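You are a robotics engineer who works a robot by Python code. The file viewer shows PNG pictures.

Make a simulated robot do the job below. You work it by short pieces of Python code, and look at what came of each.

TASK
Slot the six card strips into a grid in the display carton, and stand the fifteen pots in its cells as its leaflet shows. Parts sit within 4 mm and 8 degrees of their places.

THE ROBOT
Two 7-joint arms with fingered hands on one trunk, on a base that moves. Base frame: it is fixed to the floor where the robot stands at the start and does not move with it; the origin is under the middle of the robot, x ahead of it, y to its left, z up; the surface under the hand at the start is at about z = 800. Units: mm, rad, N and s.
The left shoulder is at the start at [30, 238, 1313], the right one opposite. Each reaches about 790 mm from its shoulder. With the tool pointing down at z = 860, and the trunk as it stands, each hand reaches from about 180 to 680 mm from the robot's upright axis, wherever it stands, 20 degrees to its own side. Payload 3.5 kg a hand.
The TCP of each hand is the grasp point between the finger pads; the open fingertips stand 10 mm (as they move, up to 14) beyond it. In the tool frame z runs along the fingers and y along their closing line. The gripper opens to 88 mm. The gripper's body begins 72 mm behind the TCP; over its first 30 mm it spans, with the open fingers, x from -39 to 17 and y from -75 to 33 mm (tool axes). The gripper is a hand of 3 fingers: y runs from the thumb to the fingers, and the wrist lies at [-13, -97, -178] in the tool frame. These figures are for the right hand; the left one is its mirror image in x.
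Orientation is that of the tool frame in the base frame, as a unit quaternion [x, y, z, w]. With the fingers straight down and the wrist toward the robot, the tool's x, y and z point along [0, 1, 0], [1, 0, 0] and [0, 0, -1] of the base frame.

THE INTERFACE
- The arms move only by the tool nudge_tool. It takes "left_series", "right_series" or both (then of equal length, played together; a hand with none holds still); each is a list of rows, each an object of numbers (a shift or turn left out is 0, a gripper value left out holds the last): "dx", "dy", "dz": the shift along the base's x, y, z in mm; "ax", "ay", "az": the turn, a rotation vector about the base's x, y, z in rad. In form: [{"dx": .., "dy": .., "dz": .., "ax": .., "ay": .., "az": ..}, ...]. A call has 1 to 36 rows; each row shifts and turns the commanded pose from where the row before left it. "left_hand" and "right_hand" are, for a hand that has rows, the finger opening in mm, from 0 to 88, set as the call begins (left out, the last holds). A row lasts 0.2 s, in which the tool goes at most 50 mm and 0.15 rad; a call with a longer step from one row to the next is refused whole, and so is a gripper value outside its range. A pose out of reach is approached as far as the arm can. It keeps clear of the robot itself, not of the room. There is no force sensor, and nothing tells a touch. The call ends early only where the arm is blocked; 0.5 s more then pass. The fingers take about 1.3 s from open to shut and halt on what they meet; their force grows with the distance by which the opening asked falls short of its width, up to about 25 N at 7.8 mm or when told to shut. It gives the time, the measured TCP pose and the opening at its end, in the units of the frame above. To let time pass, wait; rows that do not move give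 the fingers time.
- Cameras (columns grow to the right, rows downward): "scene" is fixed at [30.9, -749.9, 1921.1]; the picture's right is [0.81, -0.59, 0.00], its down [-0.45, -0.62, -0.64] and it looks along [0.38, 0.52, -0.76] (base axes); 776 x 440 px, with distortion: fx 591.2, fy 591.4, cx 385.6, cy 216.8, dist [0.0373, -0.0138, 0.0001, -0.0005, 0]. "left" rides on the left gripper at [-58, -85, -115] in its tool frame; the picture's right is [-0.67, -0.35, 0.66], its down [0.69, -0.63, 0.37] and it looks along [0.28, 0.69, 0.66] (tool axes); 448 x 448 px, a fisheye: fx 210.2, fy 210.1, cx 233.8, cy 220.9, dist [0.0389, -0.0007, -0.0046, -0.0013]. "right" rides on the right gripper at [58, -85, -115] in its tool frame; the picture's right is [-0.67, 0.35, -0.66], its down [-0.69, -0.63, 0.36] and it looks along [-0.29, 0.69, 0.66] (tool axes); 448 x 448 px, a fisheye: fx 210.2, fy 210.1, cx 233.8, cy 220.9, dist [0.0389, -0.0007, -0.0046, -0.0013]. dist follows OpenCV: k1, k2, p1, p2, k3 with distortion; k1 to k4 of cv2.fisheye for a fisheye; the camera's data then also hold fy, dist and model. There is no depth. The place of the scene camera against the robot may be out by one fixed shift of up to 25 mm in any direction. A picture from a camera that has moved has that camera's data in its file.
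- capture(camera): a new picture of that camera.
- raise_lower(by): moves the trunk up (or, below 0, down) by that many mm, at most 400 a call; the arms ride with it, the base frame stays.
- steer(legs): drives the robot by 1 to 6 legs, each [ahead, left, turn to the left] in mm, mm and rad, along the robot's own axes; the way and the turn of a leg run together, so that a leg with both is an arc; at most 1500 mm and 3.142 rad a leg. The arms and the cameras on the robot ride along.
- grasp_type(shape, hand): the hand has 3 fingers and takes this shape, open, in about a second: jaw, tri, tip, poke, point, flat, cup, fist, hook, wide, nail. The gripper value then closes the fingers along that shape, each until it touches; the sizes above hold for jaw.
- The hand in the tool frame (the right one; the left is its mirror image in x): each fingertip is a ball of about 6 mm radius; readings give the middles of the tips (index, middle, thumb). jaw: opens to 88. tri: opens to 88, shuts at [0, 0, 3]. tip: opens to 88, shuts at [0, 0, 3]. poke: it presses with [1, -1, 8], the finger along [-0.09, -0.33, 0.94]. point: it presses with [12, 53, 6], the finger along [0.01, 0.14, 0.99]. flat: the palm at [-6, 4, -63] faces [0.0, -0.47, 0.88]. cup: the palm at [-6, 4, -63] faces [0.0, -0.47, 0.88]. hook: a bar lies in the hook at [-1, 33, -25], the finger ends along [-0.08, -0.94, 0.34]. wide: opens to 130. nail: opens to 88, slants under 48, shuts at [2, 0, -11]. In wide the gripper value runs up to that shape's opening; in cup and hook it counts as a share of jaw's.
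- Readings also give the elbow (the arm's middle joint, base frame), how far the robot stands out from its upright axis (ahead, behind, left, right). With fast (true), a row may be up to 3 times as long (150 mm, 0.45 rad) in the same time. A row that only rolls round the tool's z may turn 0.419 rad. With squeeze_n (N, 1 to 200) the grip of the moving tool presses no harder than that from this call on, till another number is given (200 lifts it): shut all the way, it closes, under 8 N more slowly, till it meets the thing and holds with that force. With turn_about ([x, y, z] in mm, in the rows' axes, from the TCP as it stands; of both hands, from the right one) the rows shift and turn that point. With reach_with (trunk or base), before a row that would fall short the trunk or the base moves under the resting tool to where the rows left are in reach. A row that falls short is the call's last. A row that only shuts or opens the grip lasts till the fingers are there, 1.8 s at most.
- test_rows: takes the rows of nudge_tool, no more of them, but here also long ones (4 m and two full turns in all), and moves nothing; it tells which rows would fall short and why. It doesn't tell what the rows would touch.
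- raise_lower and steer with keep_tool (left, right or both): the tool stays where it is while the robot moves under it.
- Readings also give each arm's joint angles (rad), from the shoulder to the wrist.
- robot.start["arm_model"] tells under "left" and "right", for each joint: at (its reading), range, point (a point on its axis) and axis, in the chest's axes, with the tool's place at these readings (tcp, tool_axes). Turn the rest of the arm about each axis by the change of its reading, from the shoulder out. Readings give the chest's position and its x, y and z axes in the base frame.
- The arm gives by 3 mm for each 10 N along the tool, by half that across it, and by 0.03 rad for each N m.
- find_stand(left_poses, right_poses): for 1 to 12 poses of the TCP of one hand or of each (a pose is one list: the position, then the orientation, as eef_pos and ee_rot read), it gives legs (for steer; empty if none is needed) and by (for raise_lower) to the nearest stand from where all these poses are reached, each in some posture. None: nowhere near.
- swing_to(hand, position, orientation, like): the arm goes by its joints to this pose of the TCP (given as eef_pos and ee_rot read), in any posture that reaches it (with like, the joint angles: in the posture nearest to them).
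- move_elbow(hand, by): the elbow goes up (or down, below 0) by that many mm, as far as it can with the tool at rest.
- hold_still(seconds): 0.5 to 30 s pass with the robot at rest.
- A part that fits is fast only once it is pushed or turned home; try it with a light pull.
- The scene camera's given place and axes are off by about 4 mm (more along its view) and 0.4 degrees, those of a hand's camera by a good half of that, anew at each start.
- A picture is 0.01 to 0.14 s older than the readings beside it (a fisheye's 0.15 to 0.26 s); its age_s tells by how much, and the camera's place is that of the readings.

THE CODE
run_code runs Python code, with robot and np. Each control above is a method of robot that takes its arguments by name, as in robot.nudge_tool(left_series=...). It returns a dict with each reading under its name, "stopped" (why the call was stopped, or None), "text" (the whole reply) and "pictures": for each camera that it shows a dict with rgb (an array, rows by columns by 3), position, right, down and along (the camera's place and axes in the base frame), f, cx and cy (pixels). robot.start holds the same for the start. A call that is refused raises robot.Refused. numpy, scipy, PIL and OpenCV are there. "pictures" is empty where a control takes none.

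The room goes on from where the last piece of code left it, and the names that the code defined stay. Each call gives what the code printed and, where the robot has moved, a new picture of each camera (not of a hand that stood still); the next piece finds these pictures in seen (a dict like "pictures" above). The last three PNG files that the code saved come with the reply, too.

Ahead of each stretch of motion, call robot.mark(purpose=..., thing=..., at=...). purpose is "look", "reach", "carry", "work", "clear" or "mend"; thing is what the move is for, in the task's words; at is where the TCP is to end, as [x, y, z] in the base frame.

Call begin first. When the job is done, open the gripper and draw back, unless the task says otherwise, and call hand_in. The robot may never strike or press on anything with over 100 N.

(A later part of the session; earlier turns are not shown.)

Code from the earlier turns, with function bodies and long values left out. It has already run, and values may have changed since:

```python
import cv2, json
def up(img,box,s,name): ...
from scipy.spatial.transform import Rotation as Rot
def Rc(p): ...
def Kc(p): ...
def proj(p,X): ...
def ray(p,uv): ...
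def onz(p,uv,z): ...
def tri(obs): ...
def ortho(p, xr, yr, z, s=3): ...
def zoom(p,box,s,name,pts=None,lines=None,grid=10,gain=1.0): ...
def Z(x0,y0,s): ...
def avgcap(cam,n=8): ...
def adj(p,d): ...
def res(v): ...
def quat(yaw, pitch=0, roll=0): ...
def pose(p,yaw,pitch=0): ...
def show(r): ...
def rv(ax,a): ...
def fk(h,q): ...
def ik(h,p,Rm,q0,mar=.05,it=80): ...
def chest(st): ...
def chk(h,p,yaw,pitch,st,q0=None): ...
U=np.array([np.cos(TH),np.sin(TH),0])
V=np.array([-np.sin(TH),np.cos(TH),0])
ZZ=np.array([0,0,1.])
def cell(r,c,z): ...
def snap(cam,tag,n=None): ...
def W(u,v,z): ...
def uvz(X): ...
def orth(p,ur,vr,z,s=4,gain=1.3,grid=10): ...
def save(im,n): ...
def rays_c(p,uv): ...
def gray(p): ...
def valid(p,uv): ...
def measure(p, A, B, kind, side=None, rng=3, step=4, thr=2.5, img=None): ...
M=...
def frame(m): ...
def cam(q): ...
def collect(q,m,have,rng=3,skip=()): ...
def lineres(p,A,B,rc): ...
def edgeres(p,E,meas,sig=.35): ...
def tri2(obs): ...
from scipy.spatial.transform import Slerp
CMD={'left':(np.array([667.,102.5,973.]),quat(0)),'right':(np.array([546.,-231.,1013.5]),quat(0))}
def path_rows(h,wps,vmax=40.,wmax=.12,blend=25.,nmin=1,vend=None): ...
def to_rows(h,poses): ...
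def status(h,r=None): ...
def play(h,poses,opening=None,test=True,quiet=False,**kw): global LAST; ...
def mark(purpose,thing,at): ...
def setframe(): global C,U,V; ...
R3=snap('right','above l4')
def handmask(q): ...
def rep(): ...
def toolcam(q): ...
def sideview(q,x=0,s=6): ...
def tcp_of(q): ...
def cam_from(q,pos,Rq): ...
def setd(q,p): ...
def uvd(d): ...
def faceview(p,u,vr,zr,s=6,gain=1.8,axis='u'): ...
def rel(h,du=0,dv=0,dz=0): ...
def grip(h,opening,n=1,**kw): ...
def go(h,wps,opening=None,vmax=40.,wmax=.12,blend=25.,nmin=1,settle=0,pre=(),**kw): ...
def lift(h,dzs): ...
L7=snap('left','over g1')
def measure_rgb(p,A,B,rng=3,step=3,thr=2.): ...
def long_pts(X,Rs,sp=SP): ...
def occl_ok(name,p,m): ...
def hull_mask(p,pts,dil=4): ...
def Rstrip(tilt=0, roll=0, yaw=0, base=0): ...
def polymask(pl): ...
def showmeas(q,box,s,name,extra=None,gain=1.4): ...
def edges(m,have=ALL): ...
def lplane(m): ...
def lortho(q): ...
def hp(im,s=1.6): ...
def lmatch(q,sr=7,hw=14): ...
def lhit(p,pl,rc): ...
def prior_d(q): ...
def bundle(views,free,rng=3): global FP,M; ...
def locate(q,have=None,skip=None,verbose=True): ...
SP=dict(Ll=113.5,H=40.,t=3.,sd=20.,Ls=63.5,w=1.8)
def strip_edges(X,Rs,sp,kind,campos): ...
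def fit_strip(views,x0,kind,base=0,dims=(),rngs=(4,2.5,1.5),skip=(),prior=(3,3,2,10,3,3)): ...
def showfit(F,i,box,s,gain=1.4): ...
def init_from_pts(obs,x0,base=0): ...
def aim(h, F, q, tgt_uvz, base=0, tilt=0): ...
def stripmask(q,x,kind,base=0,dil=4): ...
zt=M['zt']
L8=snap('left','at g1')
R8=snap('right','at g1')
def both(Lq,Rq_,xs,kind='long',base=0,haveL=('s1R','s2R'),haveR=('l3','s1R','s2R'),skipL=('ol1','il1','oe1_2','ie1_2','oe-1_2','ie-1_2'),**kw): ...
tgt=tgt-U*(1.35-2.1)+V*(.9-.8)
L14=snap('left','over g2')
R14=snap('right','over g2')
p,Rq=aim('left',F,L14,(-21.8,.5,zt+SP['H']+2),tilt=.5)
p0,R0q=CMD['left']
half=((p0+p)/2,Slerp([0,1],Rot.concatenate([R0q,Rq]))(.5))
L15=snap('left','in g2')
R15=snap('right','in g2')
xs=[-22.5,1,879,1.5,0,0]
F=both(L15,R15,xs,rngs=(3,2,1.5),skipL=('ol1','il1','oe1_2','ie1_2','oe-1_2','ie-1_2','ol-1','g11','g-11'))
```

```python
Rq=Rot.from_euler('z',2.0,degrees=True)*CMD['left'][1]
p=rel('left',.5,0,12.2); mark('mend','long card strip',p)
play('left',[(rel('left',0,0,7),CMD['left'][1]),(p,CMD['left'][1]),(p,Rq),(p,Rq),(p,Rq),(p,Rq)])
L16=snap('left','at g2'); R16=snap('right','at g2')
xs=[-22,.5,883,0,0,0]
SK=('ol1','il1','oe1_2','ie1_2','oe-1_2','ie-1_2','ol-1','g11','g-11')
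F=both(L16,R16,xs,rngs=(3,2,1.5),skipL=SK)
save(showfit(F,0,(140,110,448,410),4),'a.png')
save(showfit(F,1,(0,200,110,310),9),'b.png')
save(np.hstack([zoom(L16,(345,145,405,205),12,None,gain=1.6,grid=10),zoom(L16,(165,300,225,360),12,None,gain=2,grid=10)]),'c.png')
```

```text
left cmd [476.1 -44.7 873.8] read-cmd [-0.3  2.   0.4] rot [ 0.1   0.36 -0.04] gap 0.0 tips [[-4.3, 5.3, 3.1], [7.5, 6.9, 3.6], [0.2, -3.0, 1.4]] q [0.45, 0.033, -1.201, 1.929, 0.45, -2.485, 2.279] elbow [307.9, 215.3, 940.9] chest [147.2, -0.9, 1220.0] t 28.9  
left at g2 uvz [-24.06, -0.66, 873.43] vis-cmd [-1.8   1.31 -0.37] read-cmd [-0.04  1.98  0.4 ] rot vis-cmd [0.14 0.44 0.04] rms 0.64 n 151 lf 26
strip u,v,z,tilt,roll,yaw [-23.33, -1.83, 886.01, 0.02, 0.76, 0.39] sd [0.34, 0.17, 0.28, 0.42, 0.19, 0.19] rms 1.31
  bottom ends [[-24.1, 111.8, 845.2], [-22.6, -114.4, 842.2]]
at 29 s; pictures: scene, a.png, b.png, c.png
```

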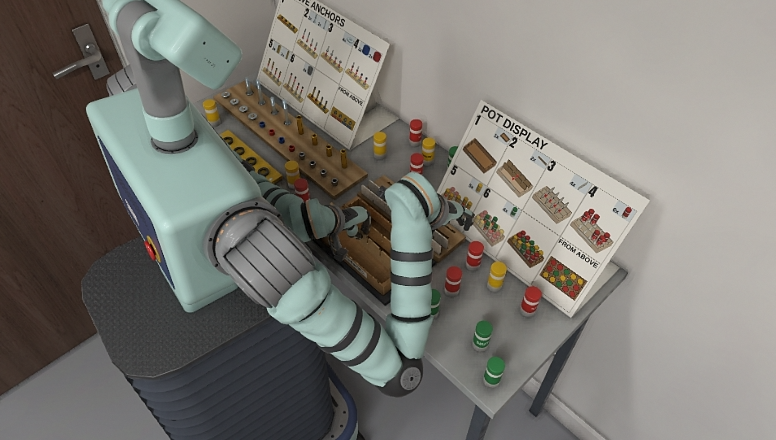

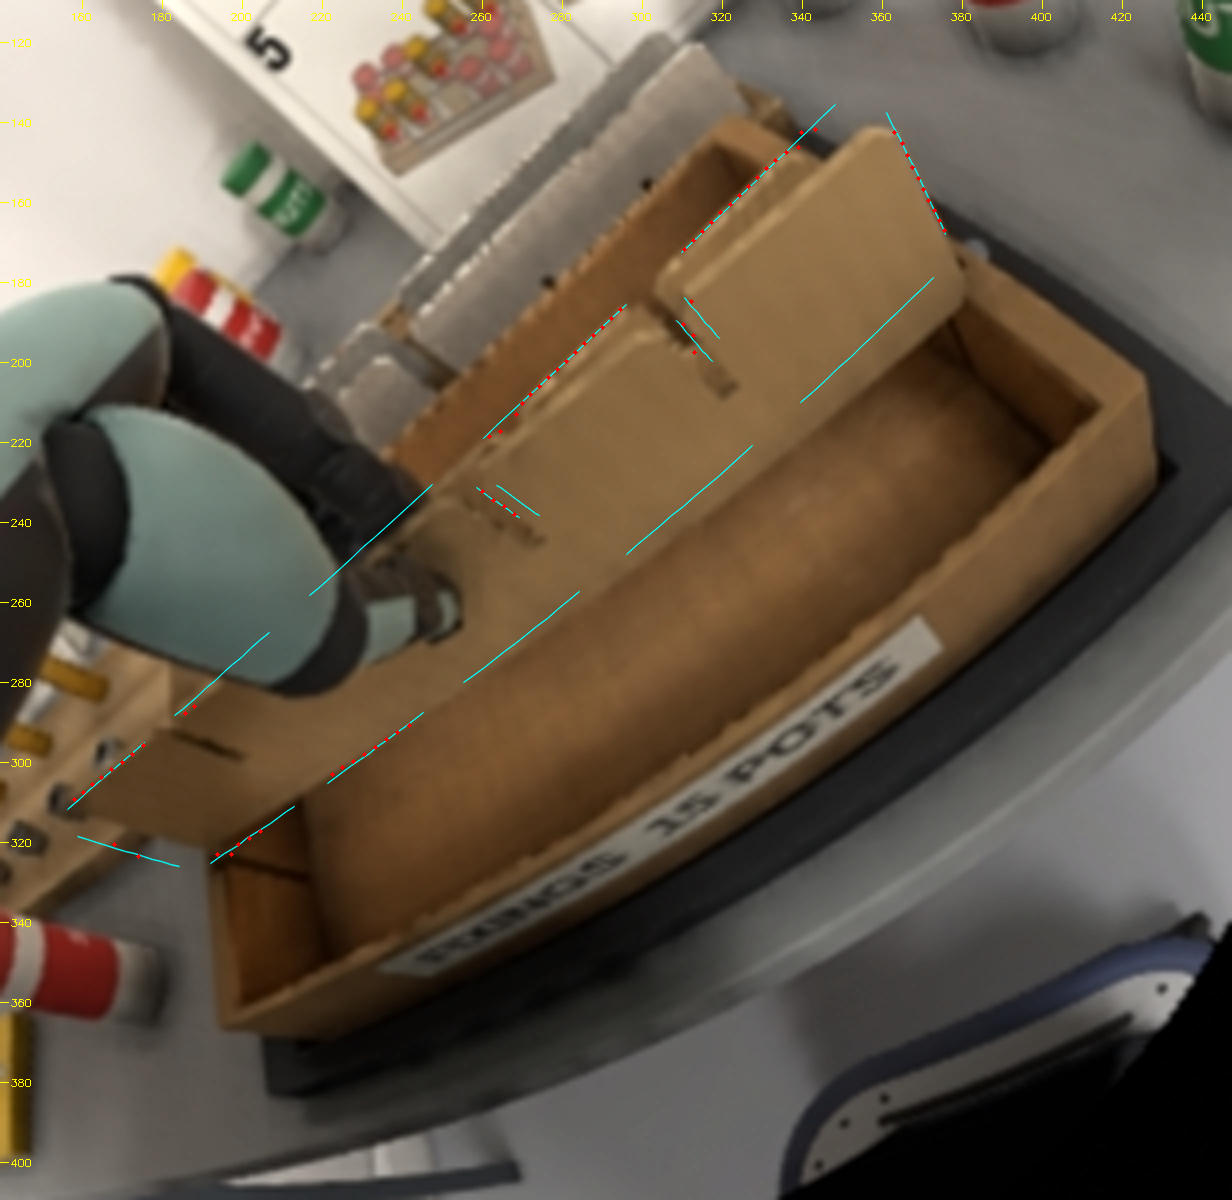

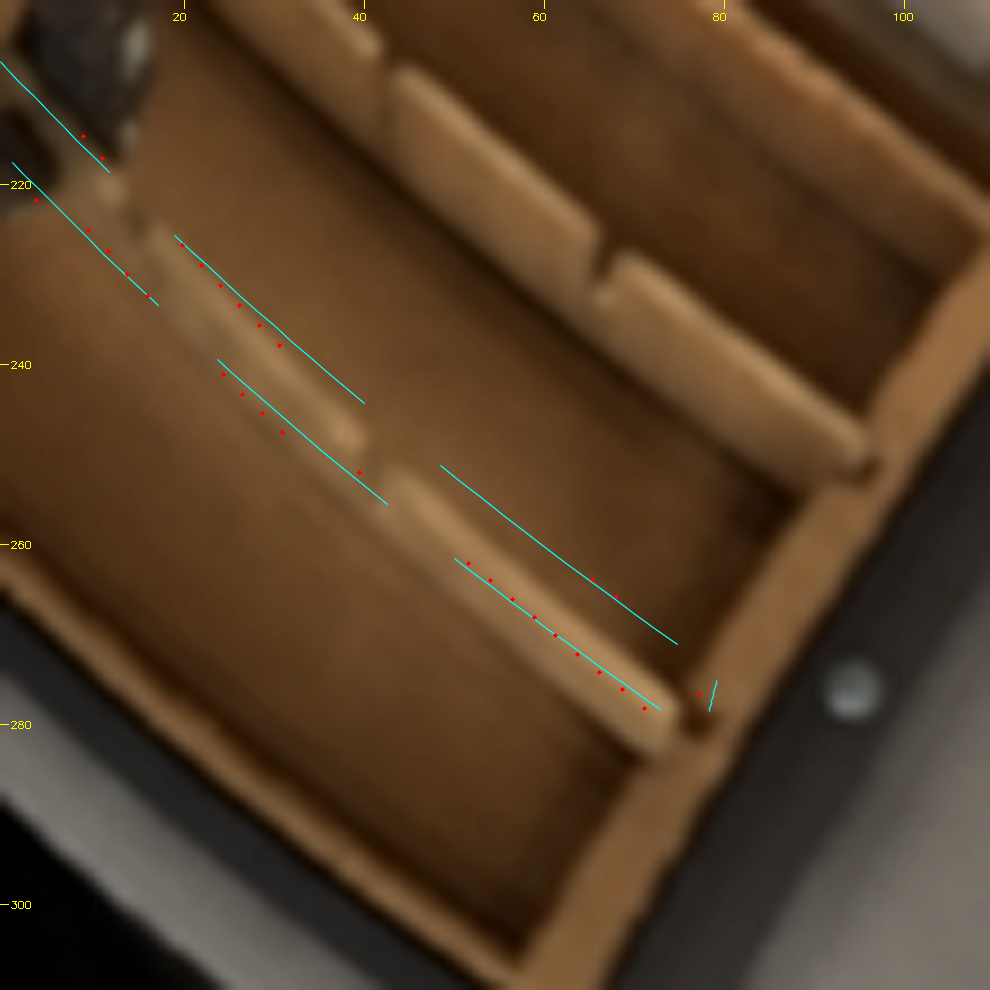

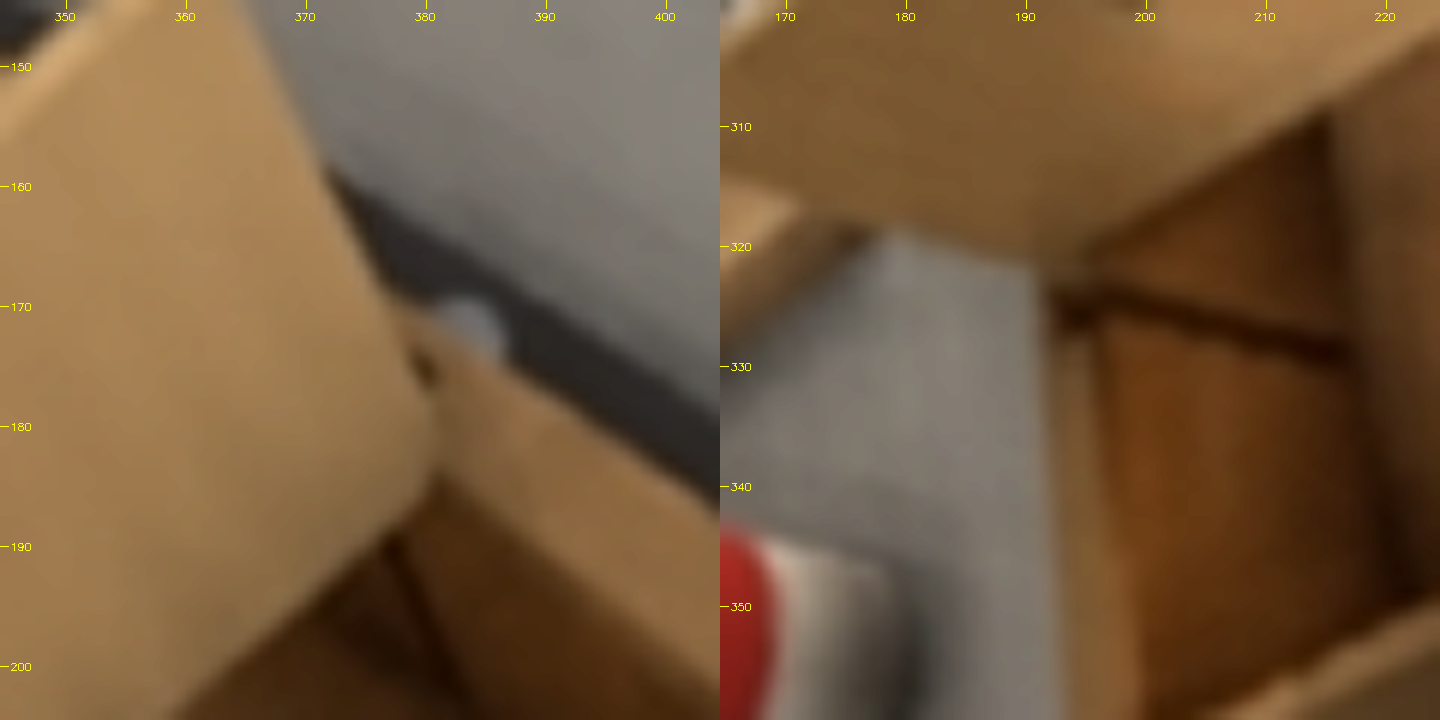

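```python
pL,pR=cam(L16),cam(R16)
x=init_from_pts([(pL,(-1.5,-66,-21),(323,208)),(pL,(-1.5,-22,-21),(275.5,245.5)),(pL,(-1.5,66,-21),(200.5,299)),(pL,(-1.5,-113.1,-37),(381,180)),(pL,(-1.5,-110.5,-42.3),(380,186)),(pL,(-1.5,-113.1,-5),(364.5,144)),(pL,(-1.5,113,-5),(160,313)),(pL,(-1.5,110.5,-42.3),(193.5,321.5)),
 (pR,(0,-66,0),(41.5,250)),(pR,(-1.5,-111,-42.3),(71.5,283.5)),(pR,(0,-111,0),(74,278))],[-22,0,882,0,0,-2])
F=fit_strip([L16,R16],x,'long',rngs=(1.6,1.5,1.5))
def inhand(F,q):
    pos,Rq=q['vis']; Rt=Rq.as_matrix(); B=quat(M['th']).as_matrix().T@Rstrip()
    return (Rt.T@(F['X']-pos)).round(2),Rot.from_matrix(B.T@Rt.T@F['Rs']).as_euler('zxy',degrees=True)[::-1].round(2)
print('in hand',inhand(F,L16))
save(showfit(F,0,(140,110,448,410),4),'a.png')
save(showfit(F,1,(0,200,110,310),9),'b.png')
save(np.vstack([np.hstack([zoom(q,(205,215,285,285),10,None,gain=2,grid=10) for q in qq]) for qq in ((L8,L14),(L15,L16))]),'c.png')
```

```text
[-2.0780e+01  2.7000e-01  8.8174e+02  2.7400e+00  9.8000e-01 -3.0300e+00] [-0.1 -0.7 -0.3 -0.1  0.4  0.4  0.1 -1.6  0.7 -0.7  0.7  2.   1.  -0.6
 -1.6  0.8  0.  -0.2 -0.2  0.1 -0.8 -1.   0.3  0.1 -0.1  0.2  0.2 -0.2]
strip u,v,z,tilt,roll,yaw [-21.14, 0.84, 882.1, 1.76, 0.68, -3.18] sd [0.15, 0.11, 0.19, 0.23, 0.15, 0.1] rms 0.73
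  bottom ends [[-16.1, 114.3, 841.0], [-28.7, -111.6, 838.7]]
in hand (array([ 1.42,  4.63, -7.9 ]), array([12.93,  0.1 , -6.61]))
at 29 s; pictures: a.png, b.png, c.png
```

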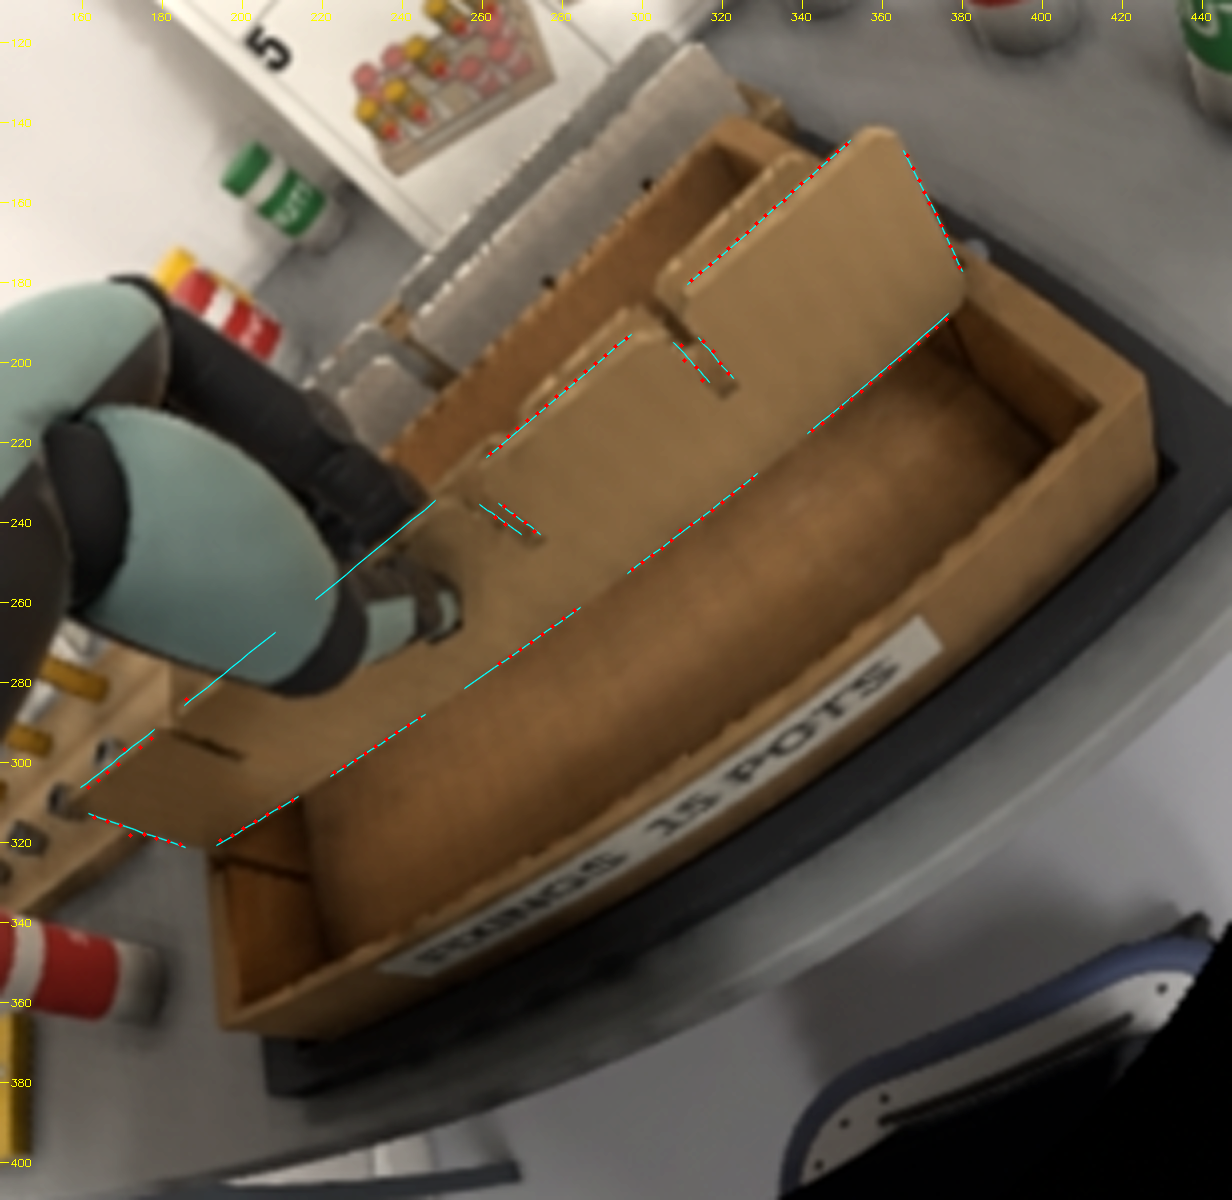

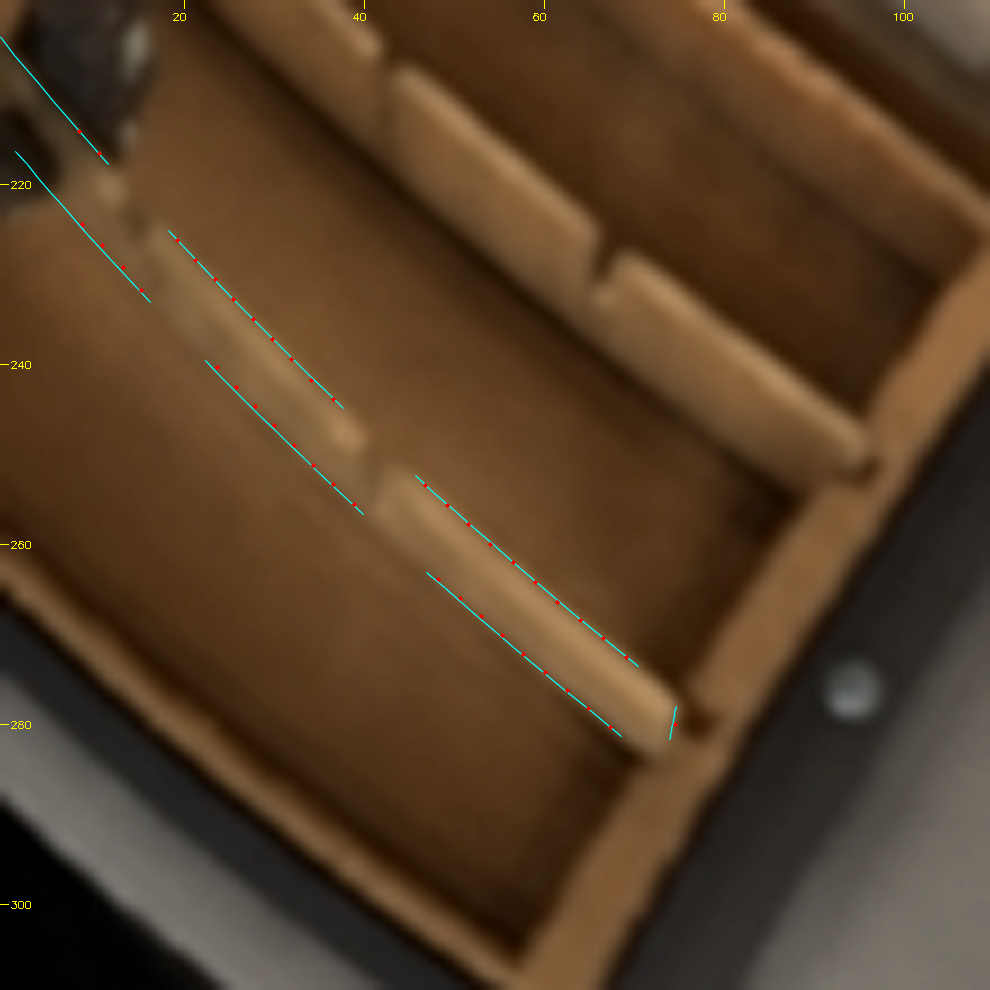

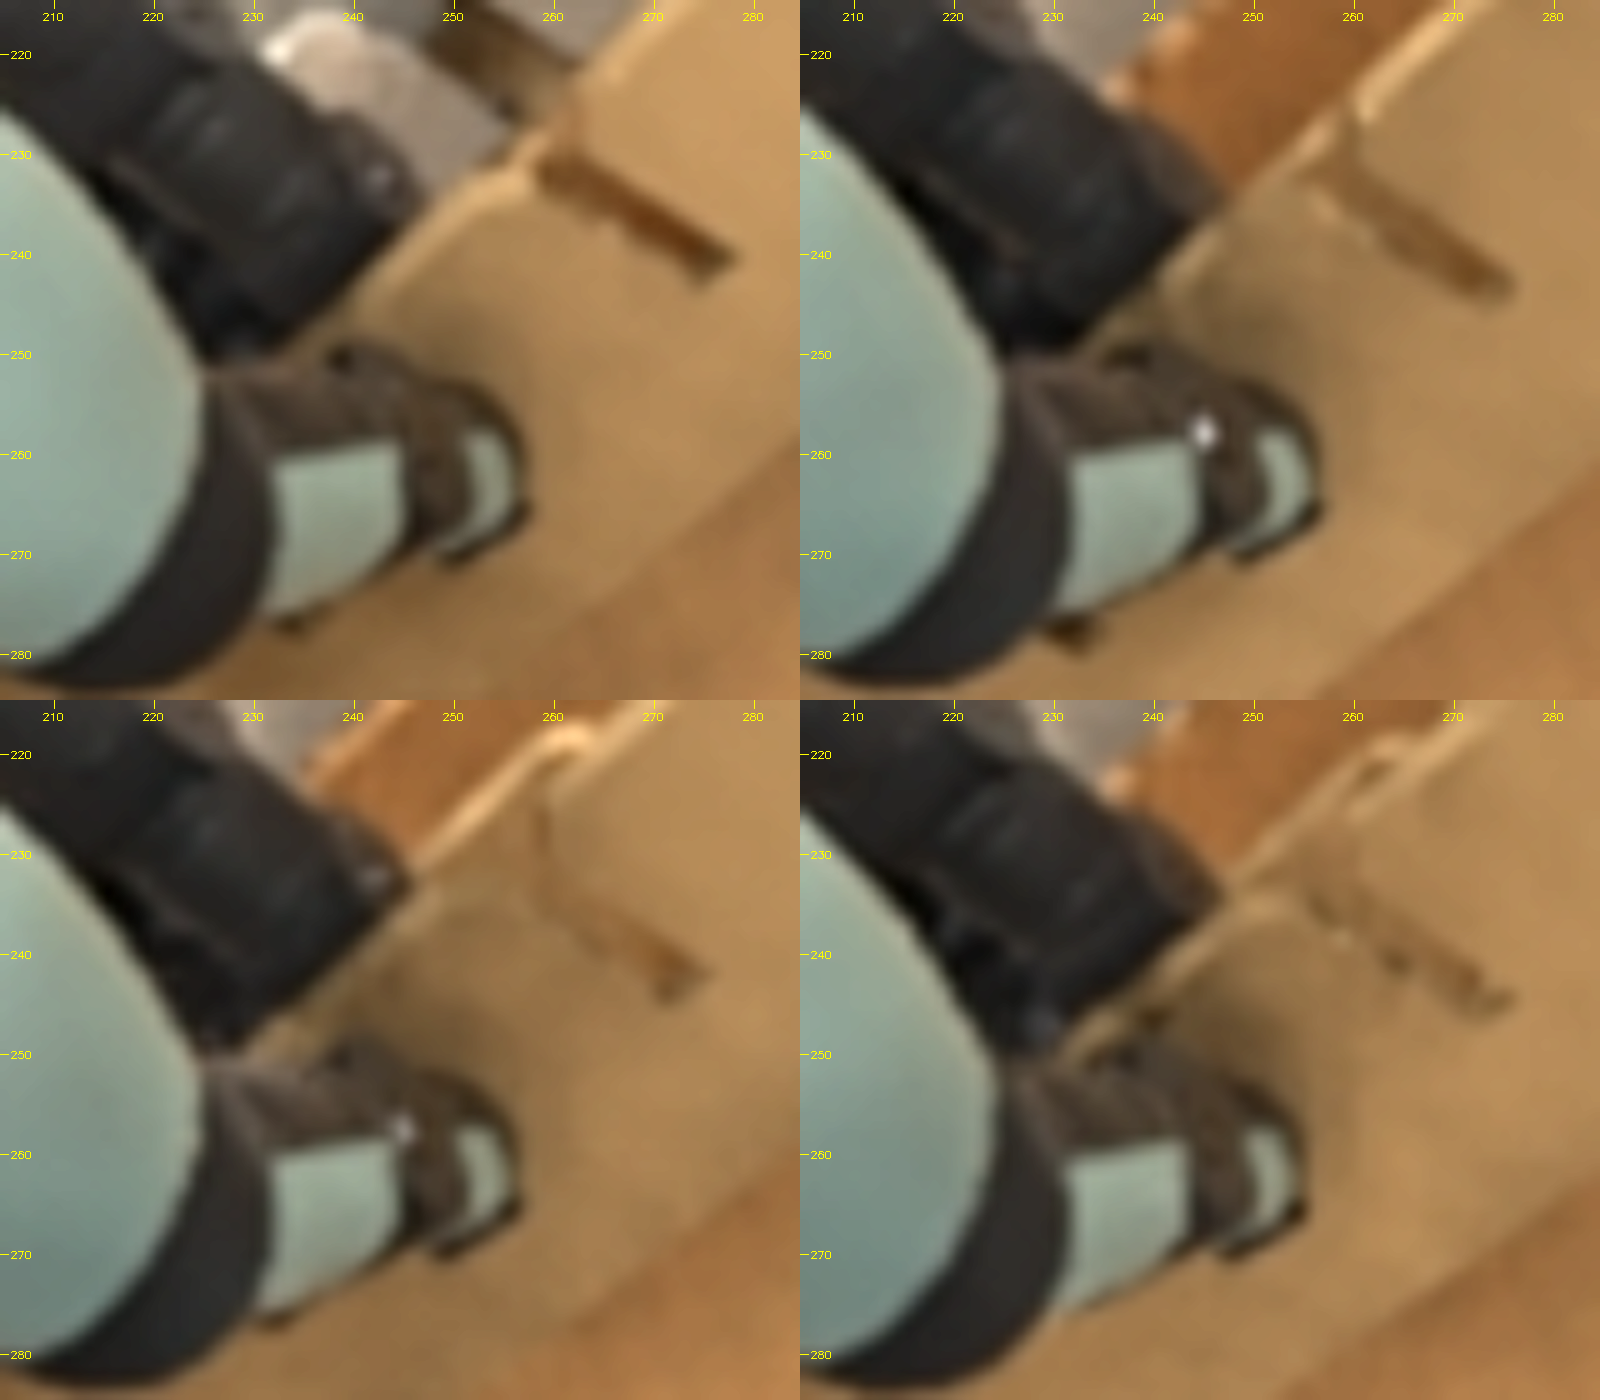

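```python
p,Rq=aim('left',F,L16,(-22,.5,zt+SP['H']+4.5),tilt=.5); mark('mend','long card strip',p)
play('left',[(rel('left',0,0,2.5),CMD['left'][1]),(p,Rq),(p,Rq),(p,Rq),(p,Rq)])
L17=snap('left','at g2 b'); R17=snap('right','at g2 b')
LAST=robot.hold_still(seconds=.5); status('left')
L18=snap('left','at g2 c'); R18=snap('right','at g2 c')
save(np.hstack([zoom(q,(150,130,400,350),3,None,gain=1.6,grid=20) for q in (L17,L18)]),'a.png')
save(np.hstack([zoom(q,(0,200,110,310),7,None,gain=1.6,grid=20) for q in (R17,R18)]),'b.png')
d=np.abs(L17['f32']/L17['f32'].mean()-L18['f32']/L18['f32'].mean()).mean(2)
save(cv2.resize(np.clip(d*900,0,255).astype(np.uint8),None,fx=2,fy=2),'c.png')
```

```text
left cmd [475.6 -45.3 876.2] read-cmd [-1.1  1.9  0.2] rot [-0.21  0.18 -0.13] gap 0.0 tips [[-4.3, 5.3, 3.1], [7.5, 6.9, 3.6], [0.2, -3.0, 1.4]] q [0.436, 0.01, -1.204, 1.911, 0.428, -2.525, 2.34] elbow [301.4, 207.0, 940.6] chest [147.4, -1.2, 1220.9] t 30.0  
left cmd [475.6 -45.3 876.2] read-cmd [-1.2  1.8  0.3] rot [-0.21  0.18 -0.13] gap 0.0 tips [[-4.3, 5.3, 3.1], [7.5, 6.9, 3.6], [0.2, -3.0, 1.4]] q [0.436, 0.01, -1.204, 1.911, 0.428, -2.525, 2.34] elbow [301.4, 207.0, 940.6] chest [147.2, -1.4, 1220.9] t 30.5
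at 31 s; pictures: scene, left, a.png, b.png, c.png
```

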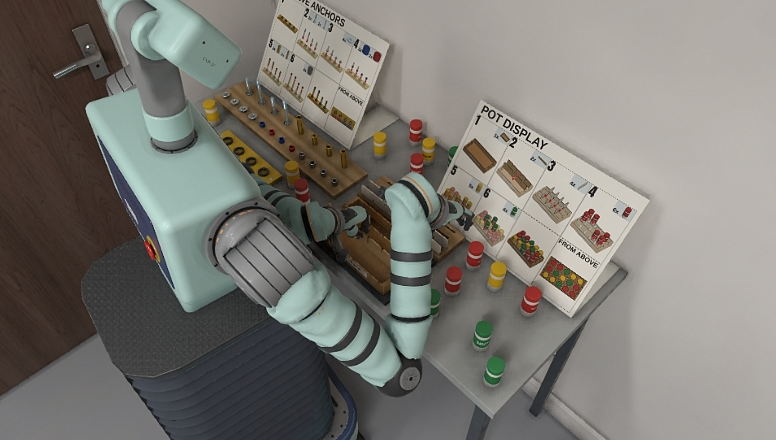

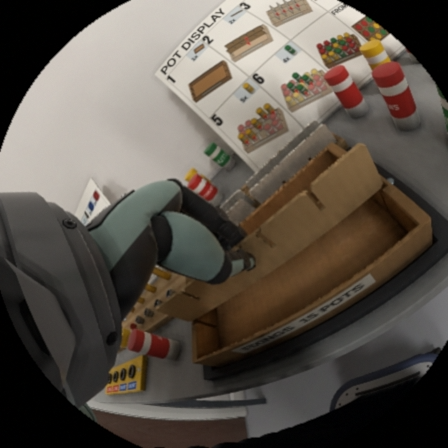

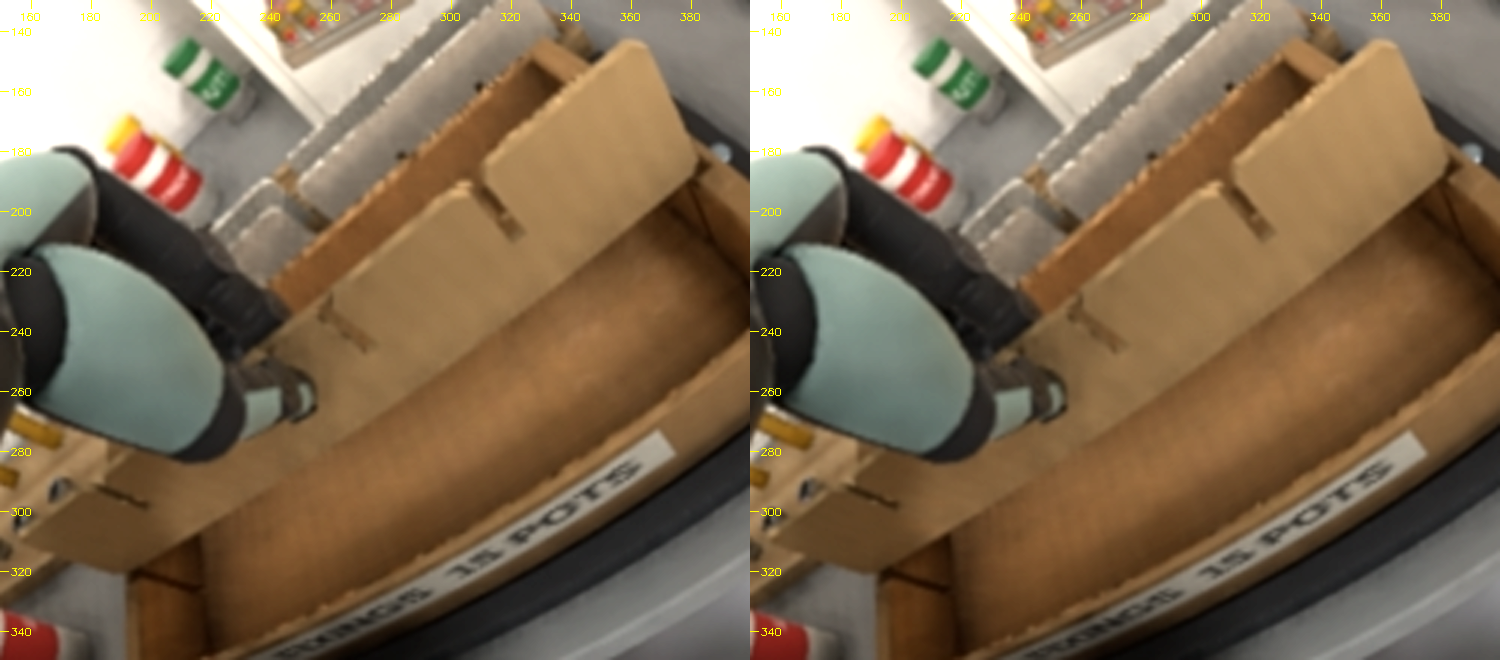

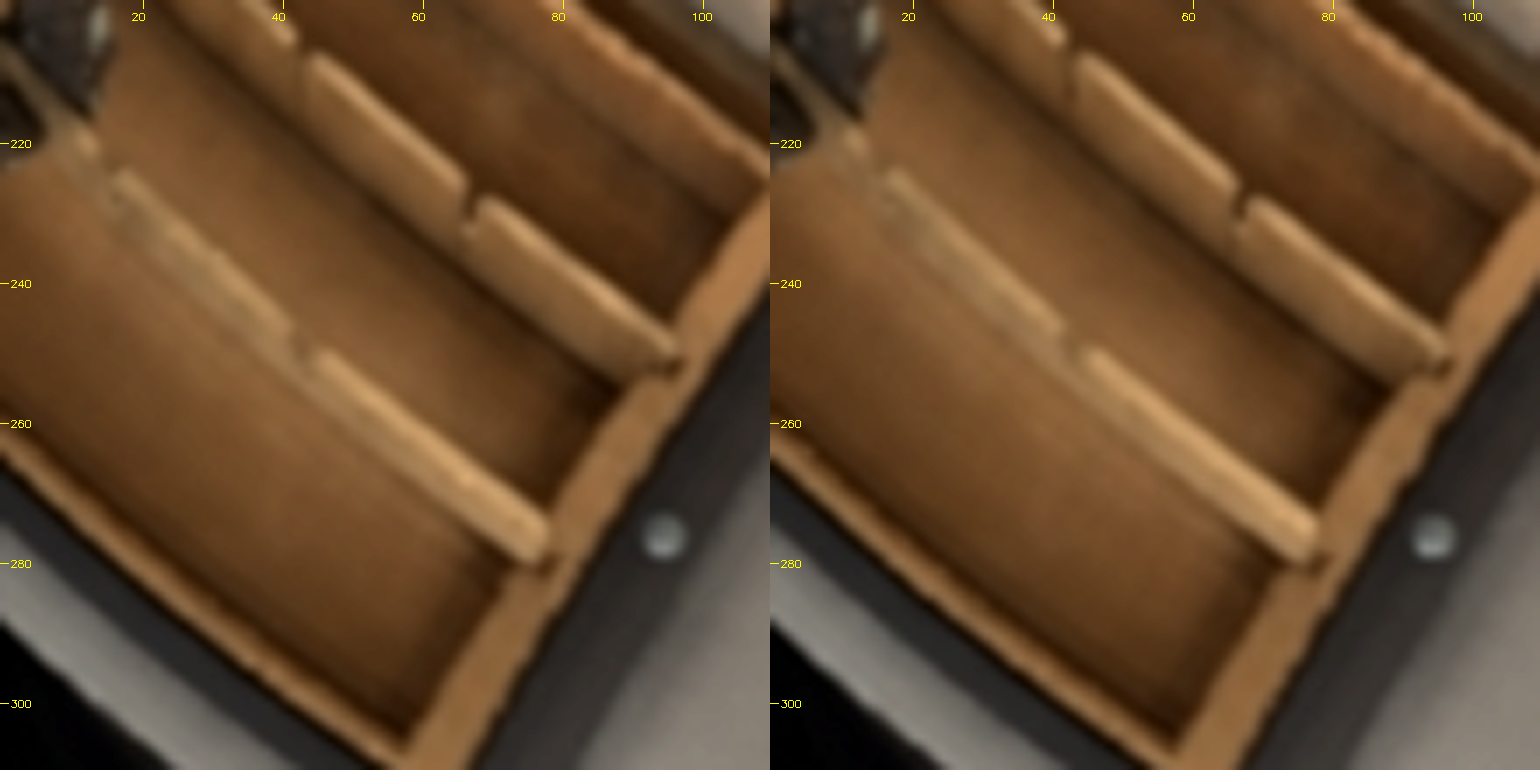

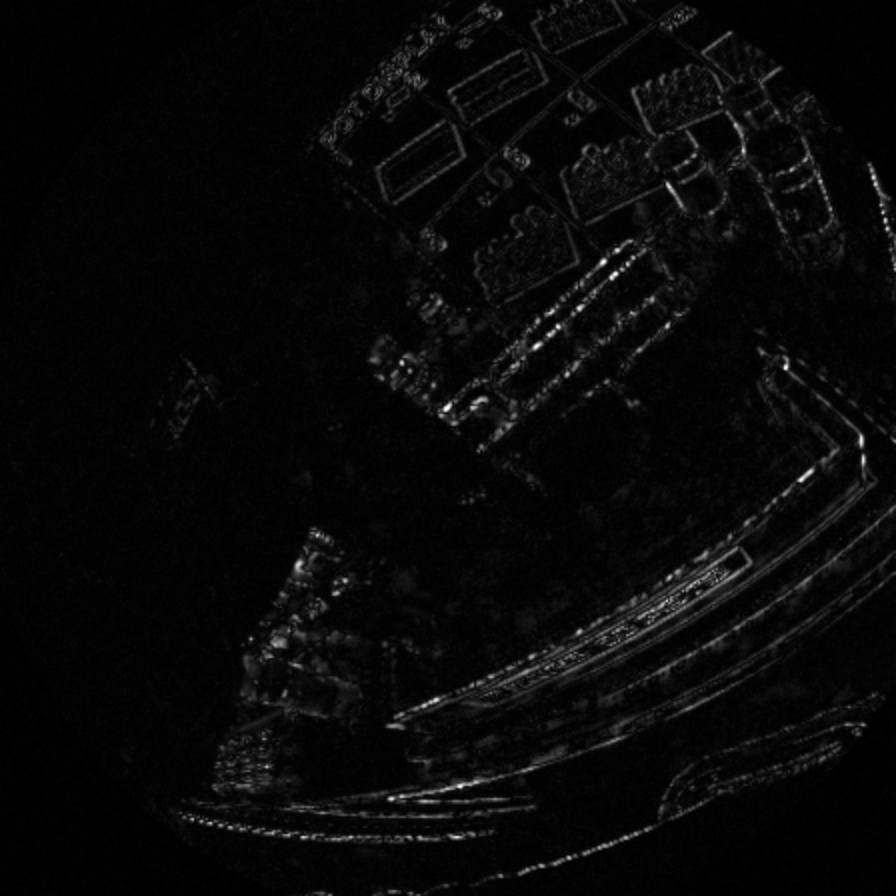

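```python
xs=[-22.3,.5,zt+SP['H']+4.5,0.5,0,-.3]
F=both(L18,R18,xs,rngs=(2.5,2,1.5),skipL=SK); print('in hand',inhand(F,L18))
save(showfit(F,0,(140,110,448,410),4),'a.png')
save(showfit(F,1,(0,200,110,310),9),'b.png')
save(np.vstack([orth(cam(L18),(-45,5),(-130,130),zt,s=6,gain=1.7),orth(cam(R18),(-45,5),(-130,130),zt,s=6,gain=1.7),orth(cam(L7),(-45,5),(-130,130),zt,s=6,gain=1.7),orth(cam(R8),(-45,5),(-130,130),zt,s=6,gain=1.7)]),'c.png')
```

```text
left at g2 c uvz [-24.14, -1.57, 875.87] vis-cmd [-1.3   0.98 -0.35] read-cmd [-0.96  1.97  0.28] rot vis-cmd [-0.1   0.15 -0.07] rms 0.66 n 148 lf 24
strip u,v,z,tilt,roll,yaw [-21.53, 0.35, 884.39, 0.23, -0.16, -0.66] sd [0.17, 0.11, 0.19, 0.23, 0.15, 0.1] rms 0.68
  bottom ends [[-20.4, 113.3, 841.8], [-23.0, -112.9, 842.4]]
in hand (array([ 1.57,  4.62, -7.7 ]), array([12.94,  0.16, -7.17]))
at 31 s; pictures: a.png, b.png, c.png
```

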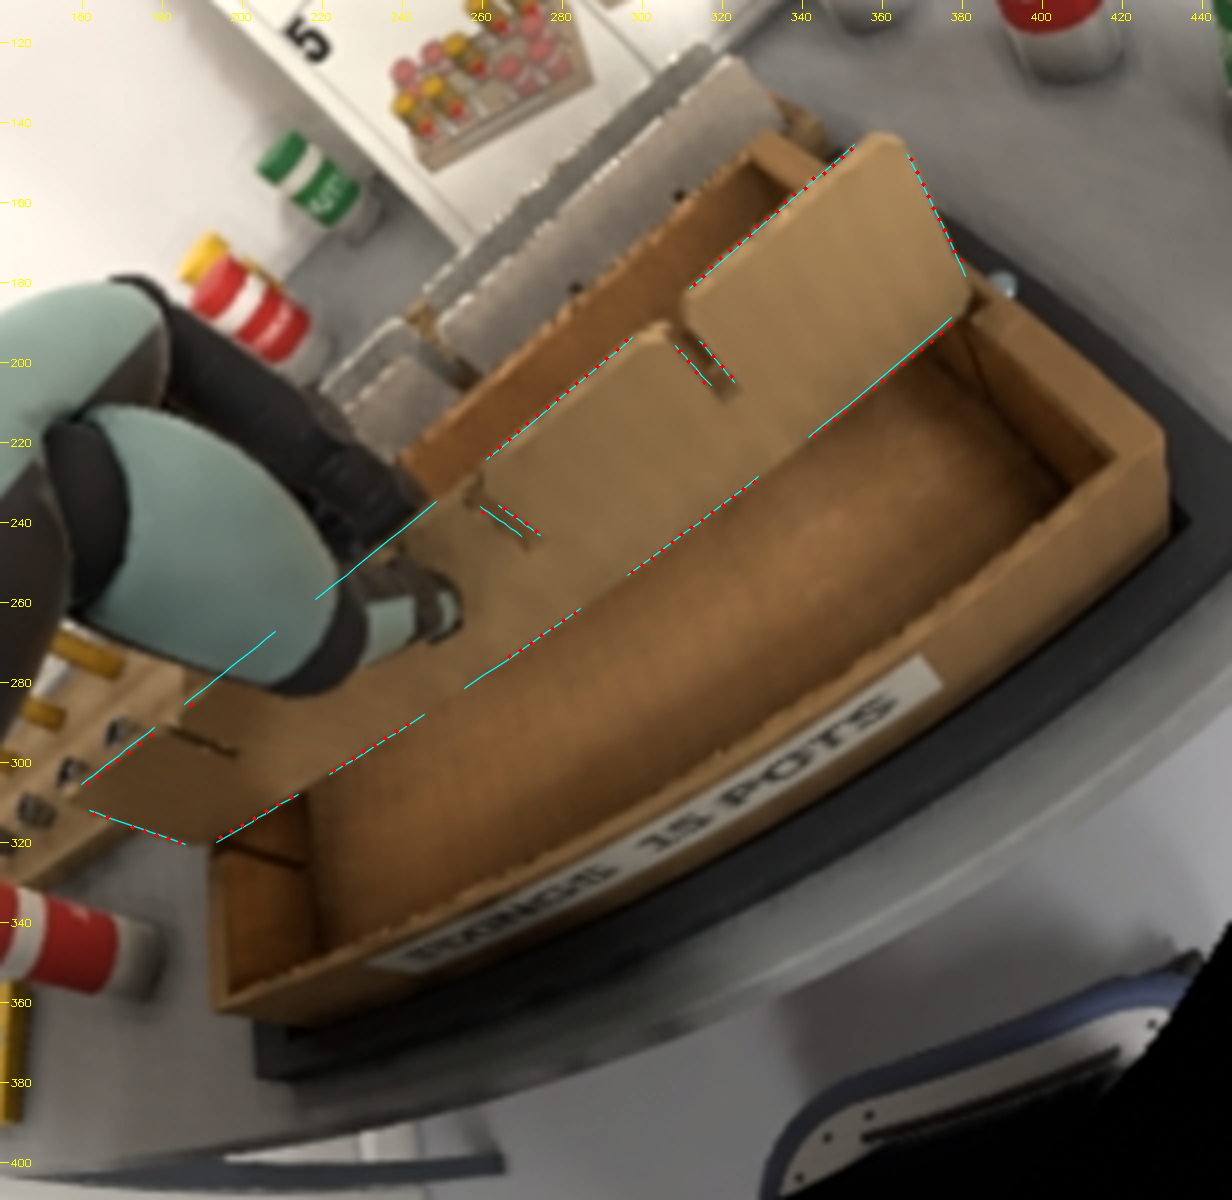

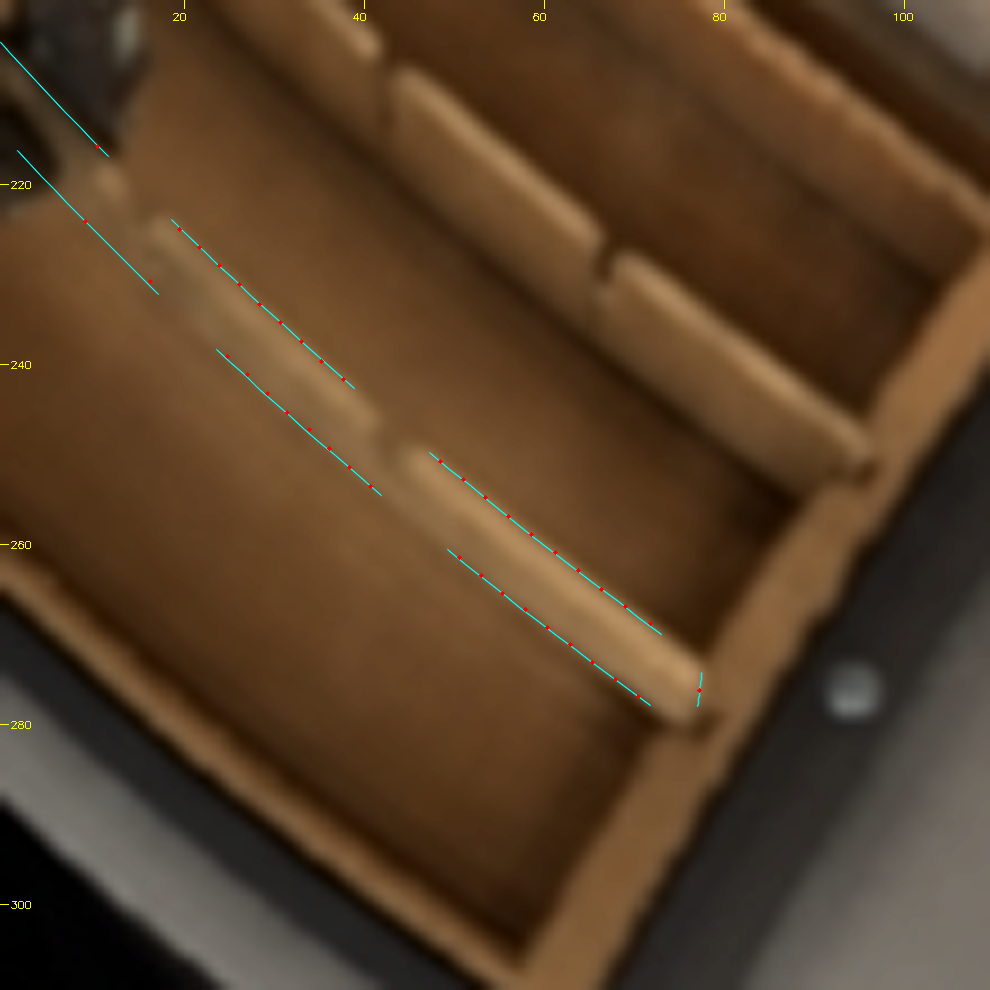

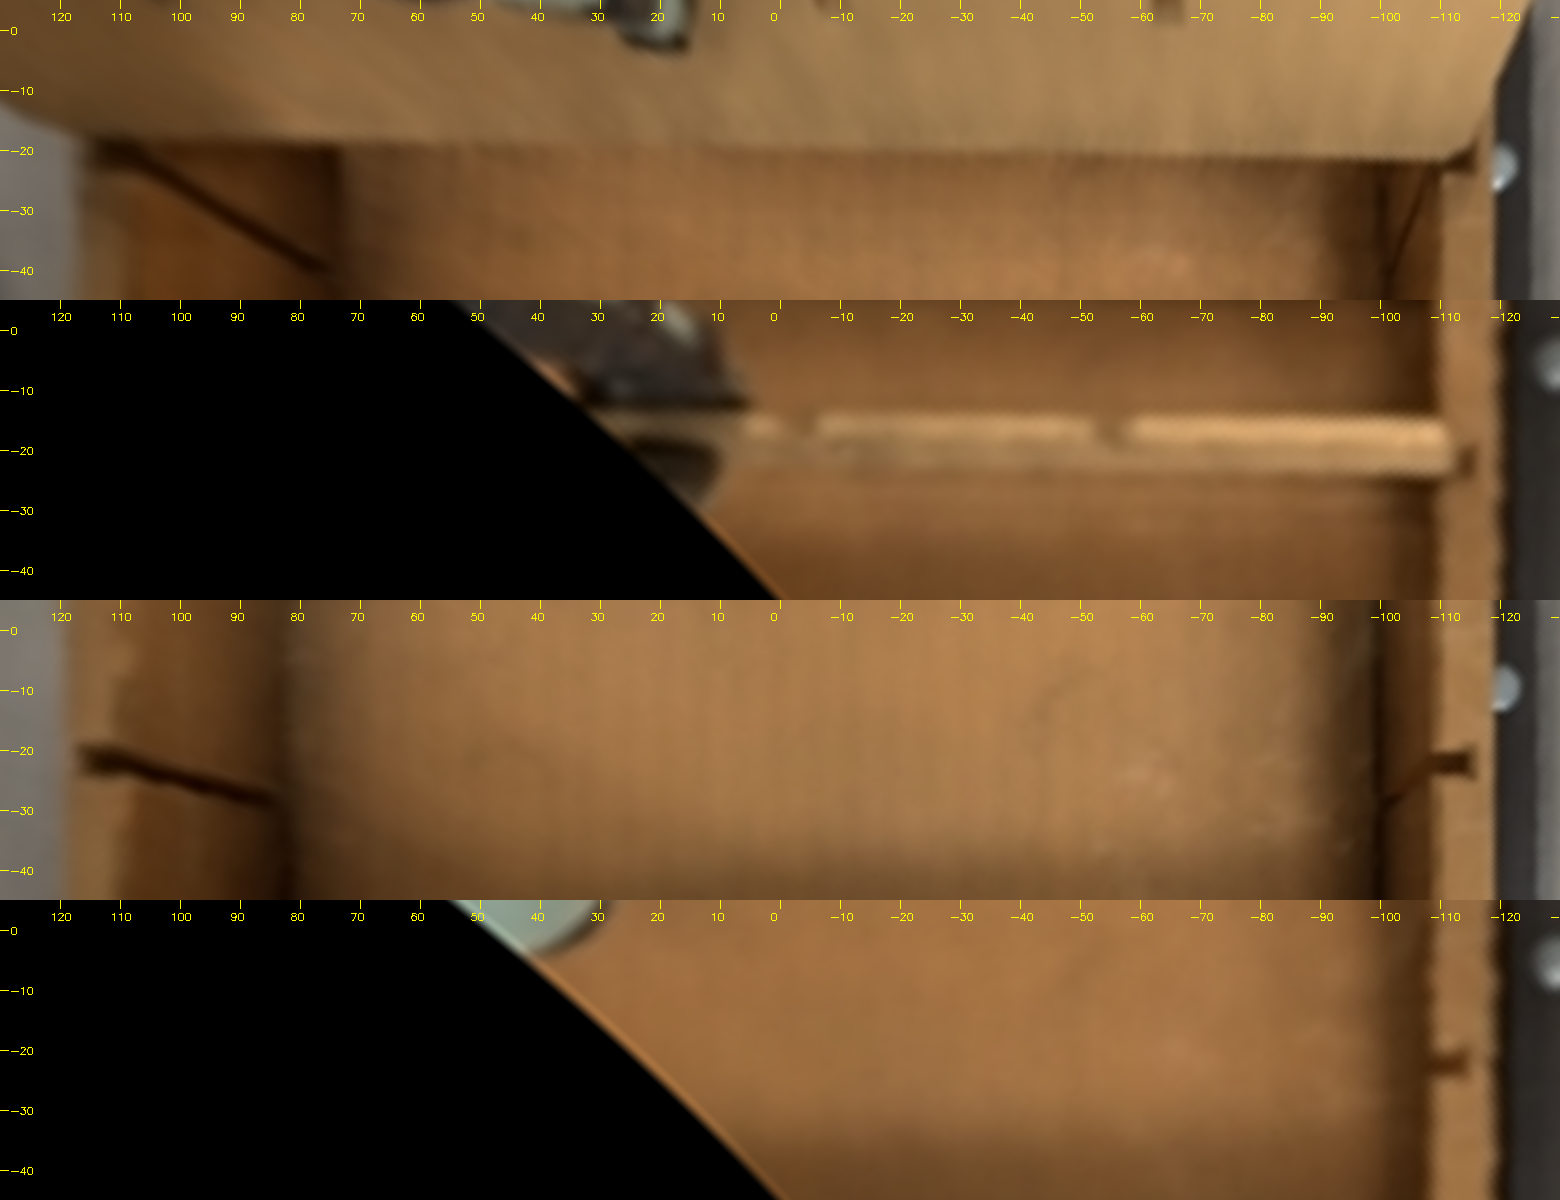

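```python
Rq=Rot.from_euler('z',.5,degrees=True)*CMD['left'][1]; p=rel('left',0,0,0); mark('work','long card strip',p-ZZ*36)
play('left',[(p-ZZ*d,Rq) for d in(1,3,5,7.5,10,10,10)])
L19=snap('left','in g2 b'); R19=snap('right','in g2 b')
xs=[-22,.5,F['x'][2]-10,0,0,0]
F=both(L19,R19,xs,rngs=(2.5,2,1.5),skipL=SK); print('in hand',inhand(F,L19))
save(showfit(F,0,(140,110,448,410),4),'a.png')
```

```text
left cmd [475.6 -45.3 866.2] read-cmd [-1.   2.1  6.5] rot [ 0.02 -0.05 -0.2 ] gap 0.0 tips [[-4.3, 5.3, 3.1], [4.9, 6.6, 3.4], [0.2, -3.0, 1.4]] q [0.435, 0.012, -1.211, 1.892, 0.412, -2.506, 2.347] elbow [303.1, 206.4, 939.8] chest [146.1, 0.0, 1220.8] t 32.1  
left in g2 b uvz [-24.44, -0.46, 871.34] vis-cmd [-1.6   2.09  5.12] read-cmd [-0.72  2.24  6.48] rot vis-cmd [-0.04  0.02 -0.01] rms 0.65 n 147 lf 22
strip u,v,z,tilt,roll,yaw [-22.09, 1.37, 877.27, 2.2, 0.73, 0.04] sd [0.25, 0.13, 0.28, 0.39, 0.22, 0.14] rms 1.33
  bottom ends [[-23.7, 115.0, 836.4], [-23.7, -111.2, 833.6]]
in hand (array([ 1.51,  3.82, -5.21]), array([14.94,  1.24, -7.  ]))
at 32 s; pictures: scene, left, a.png
```

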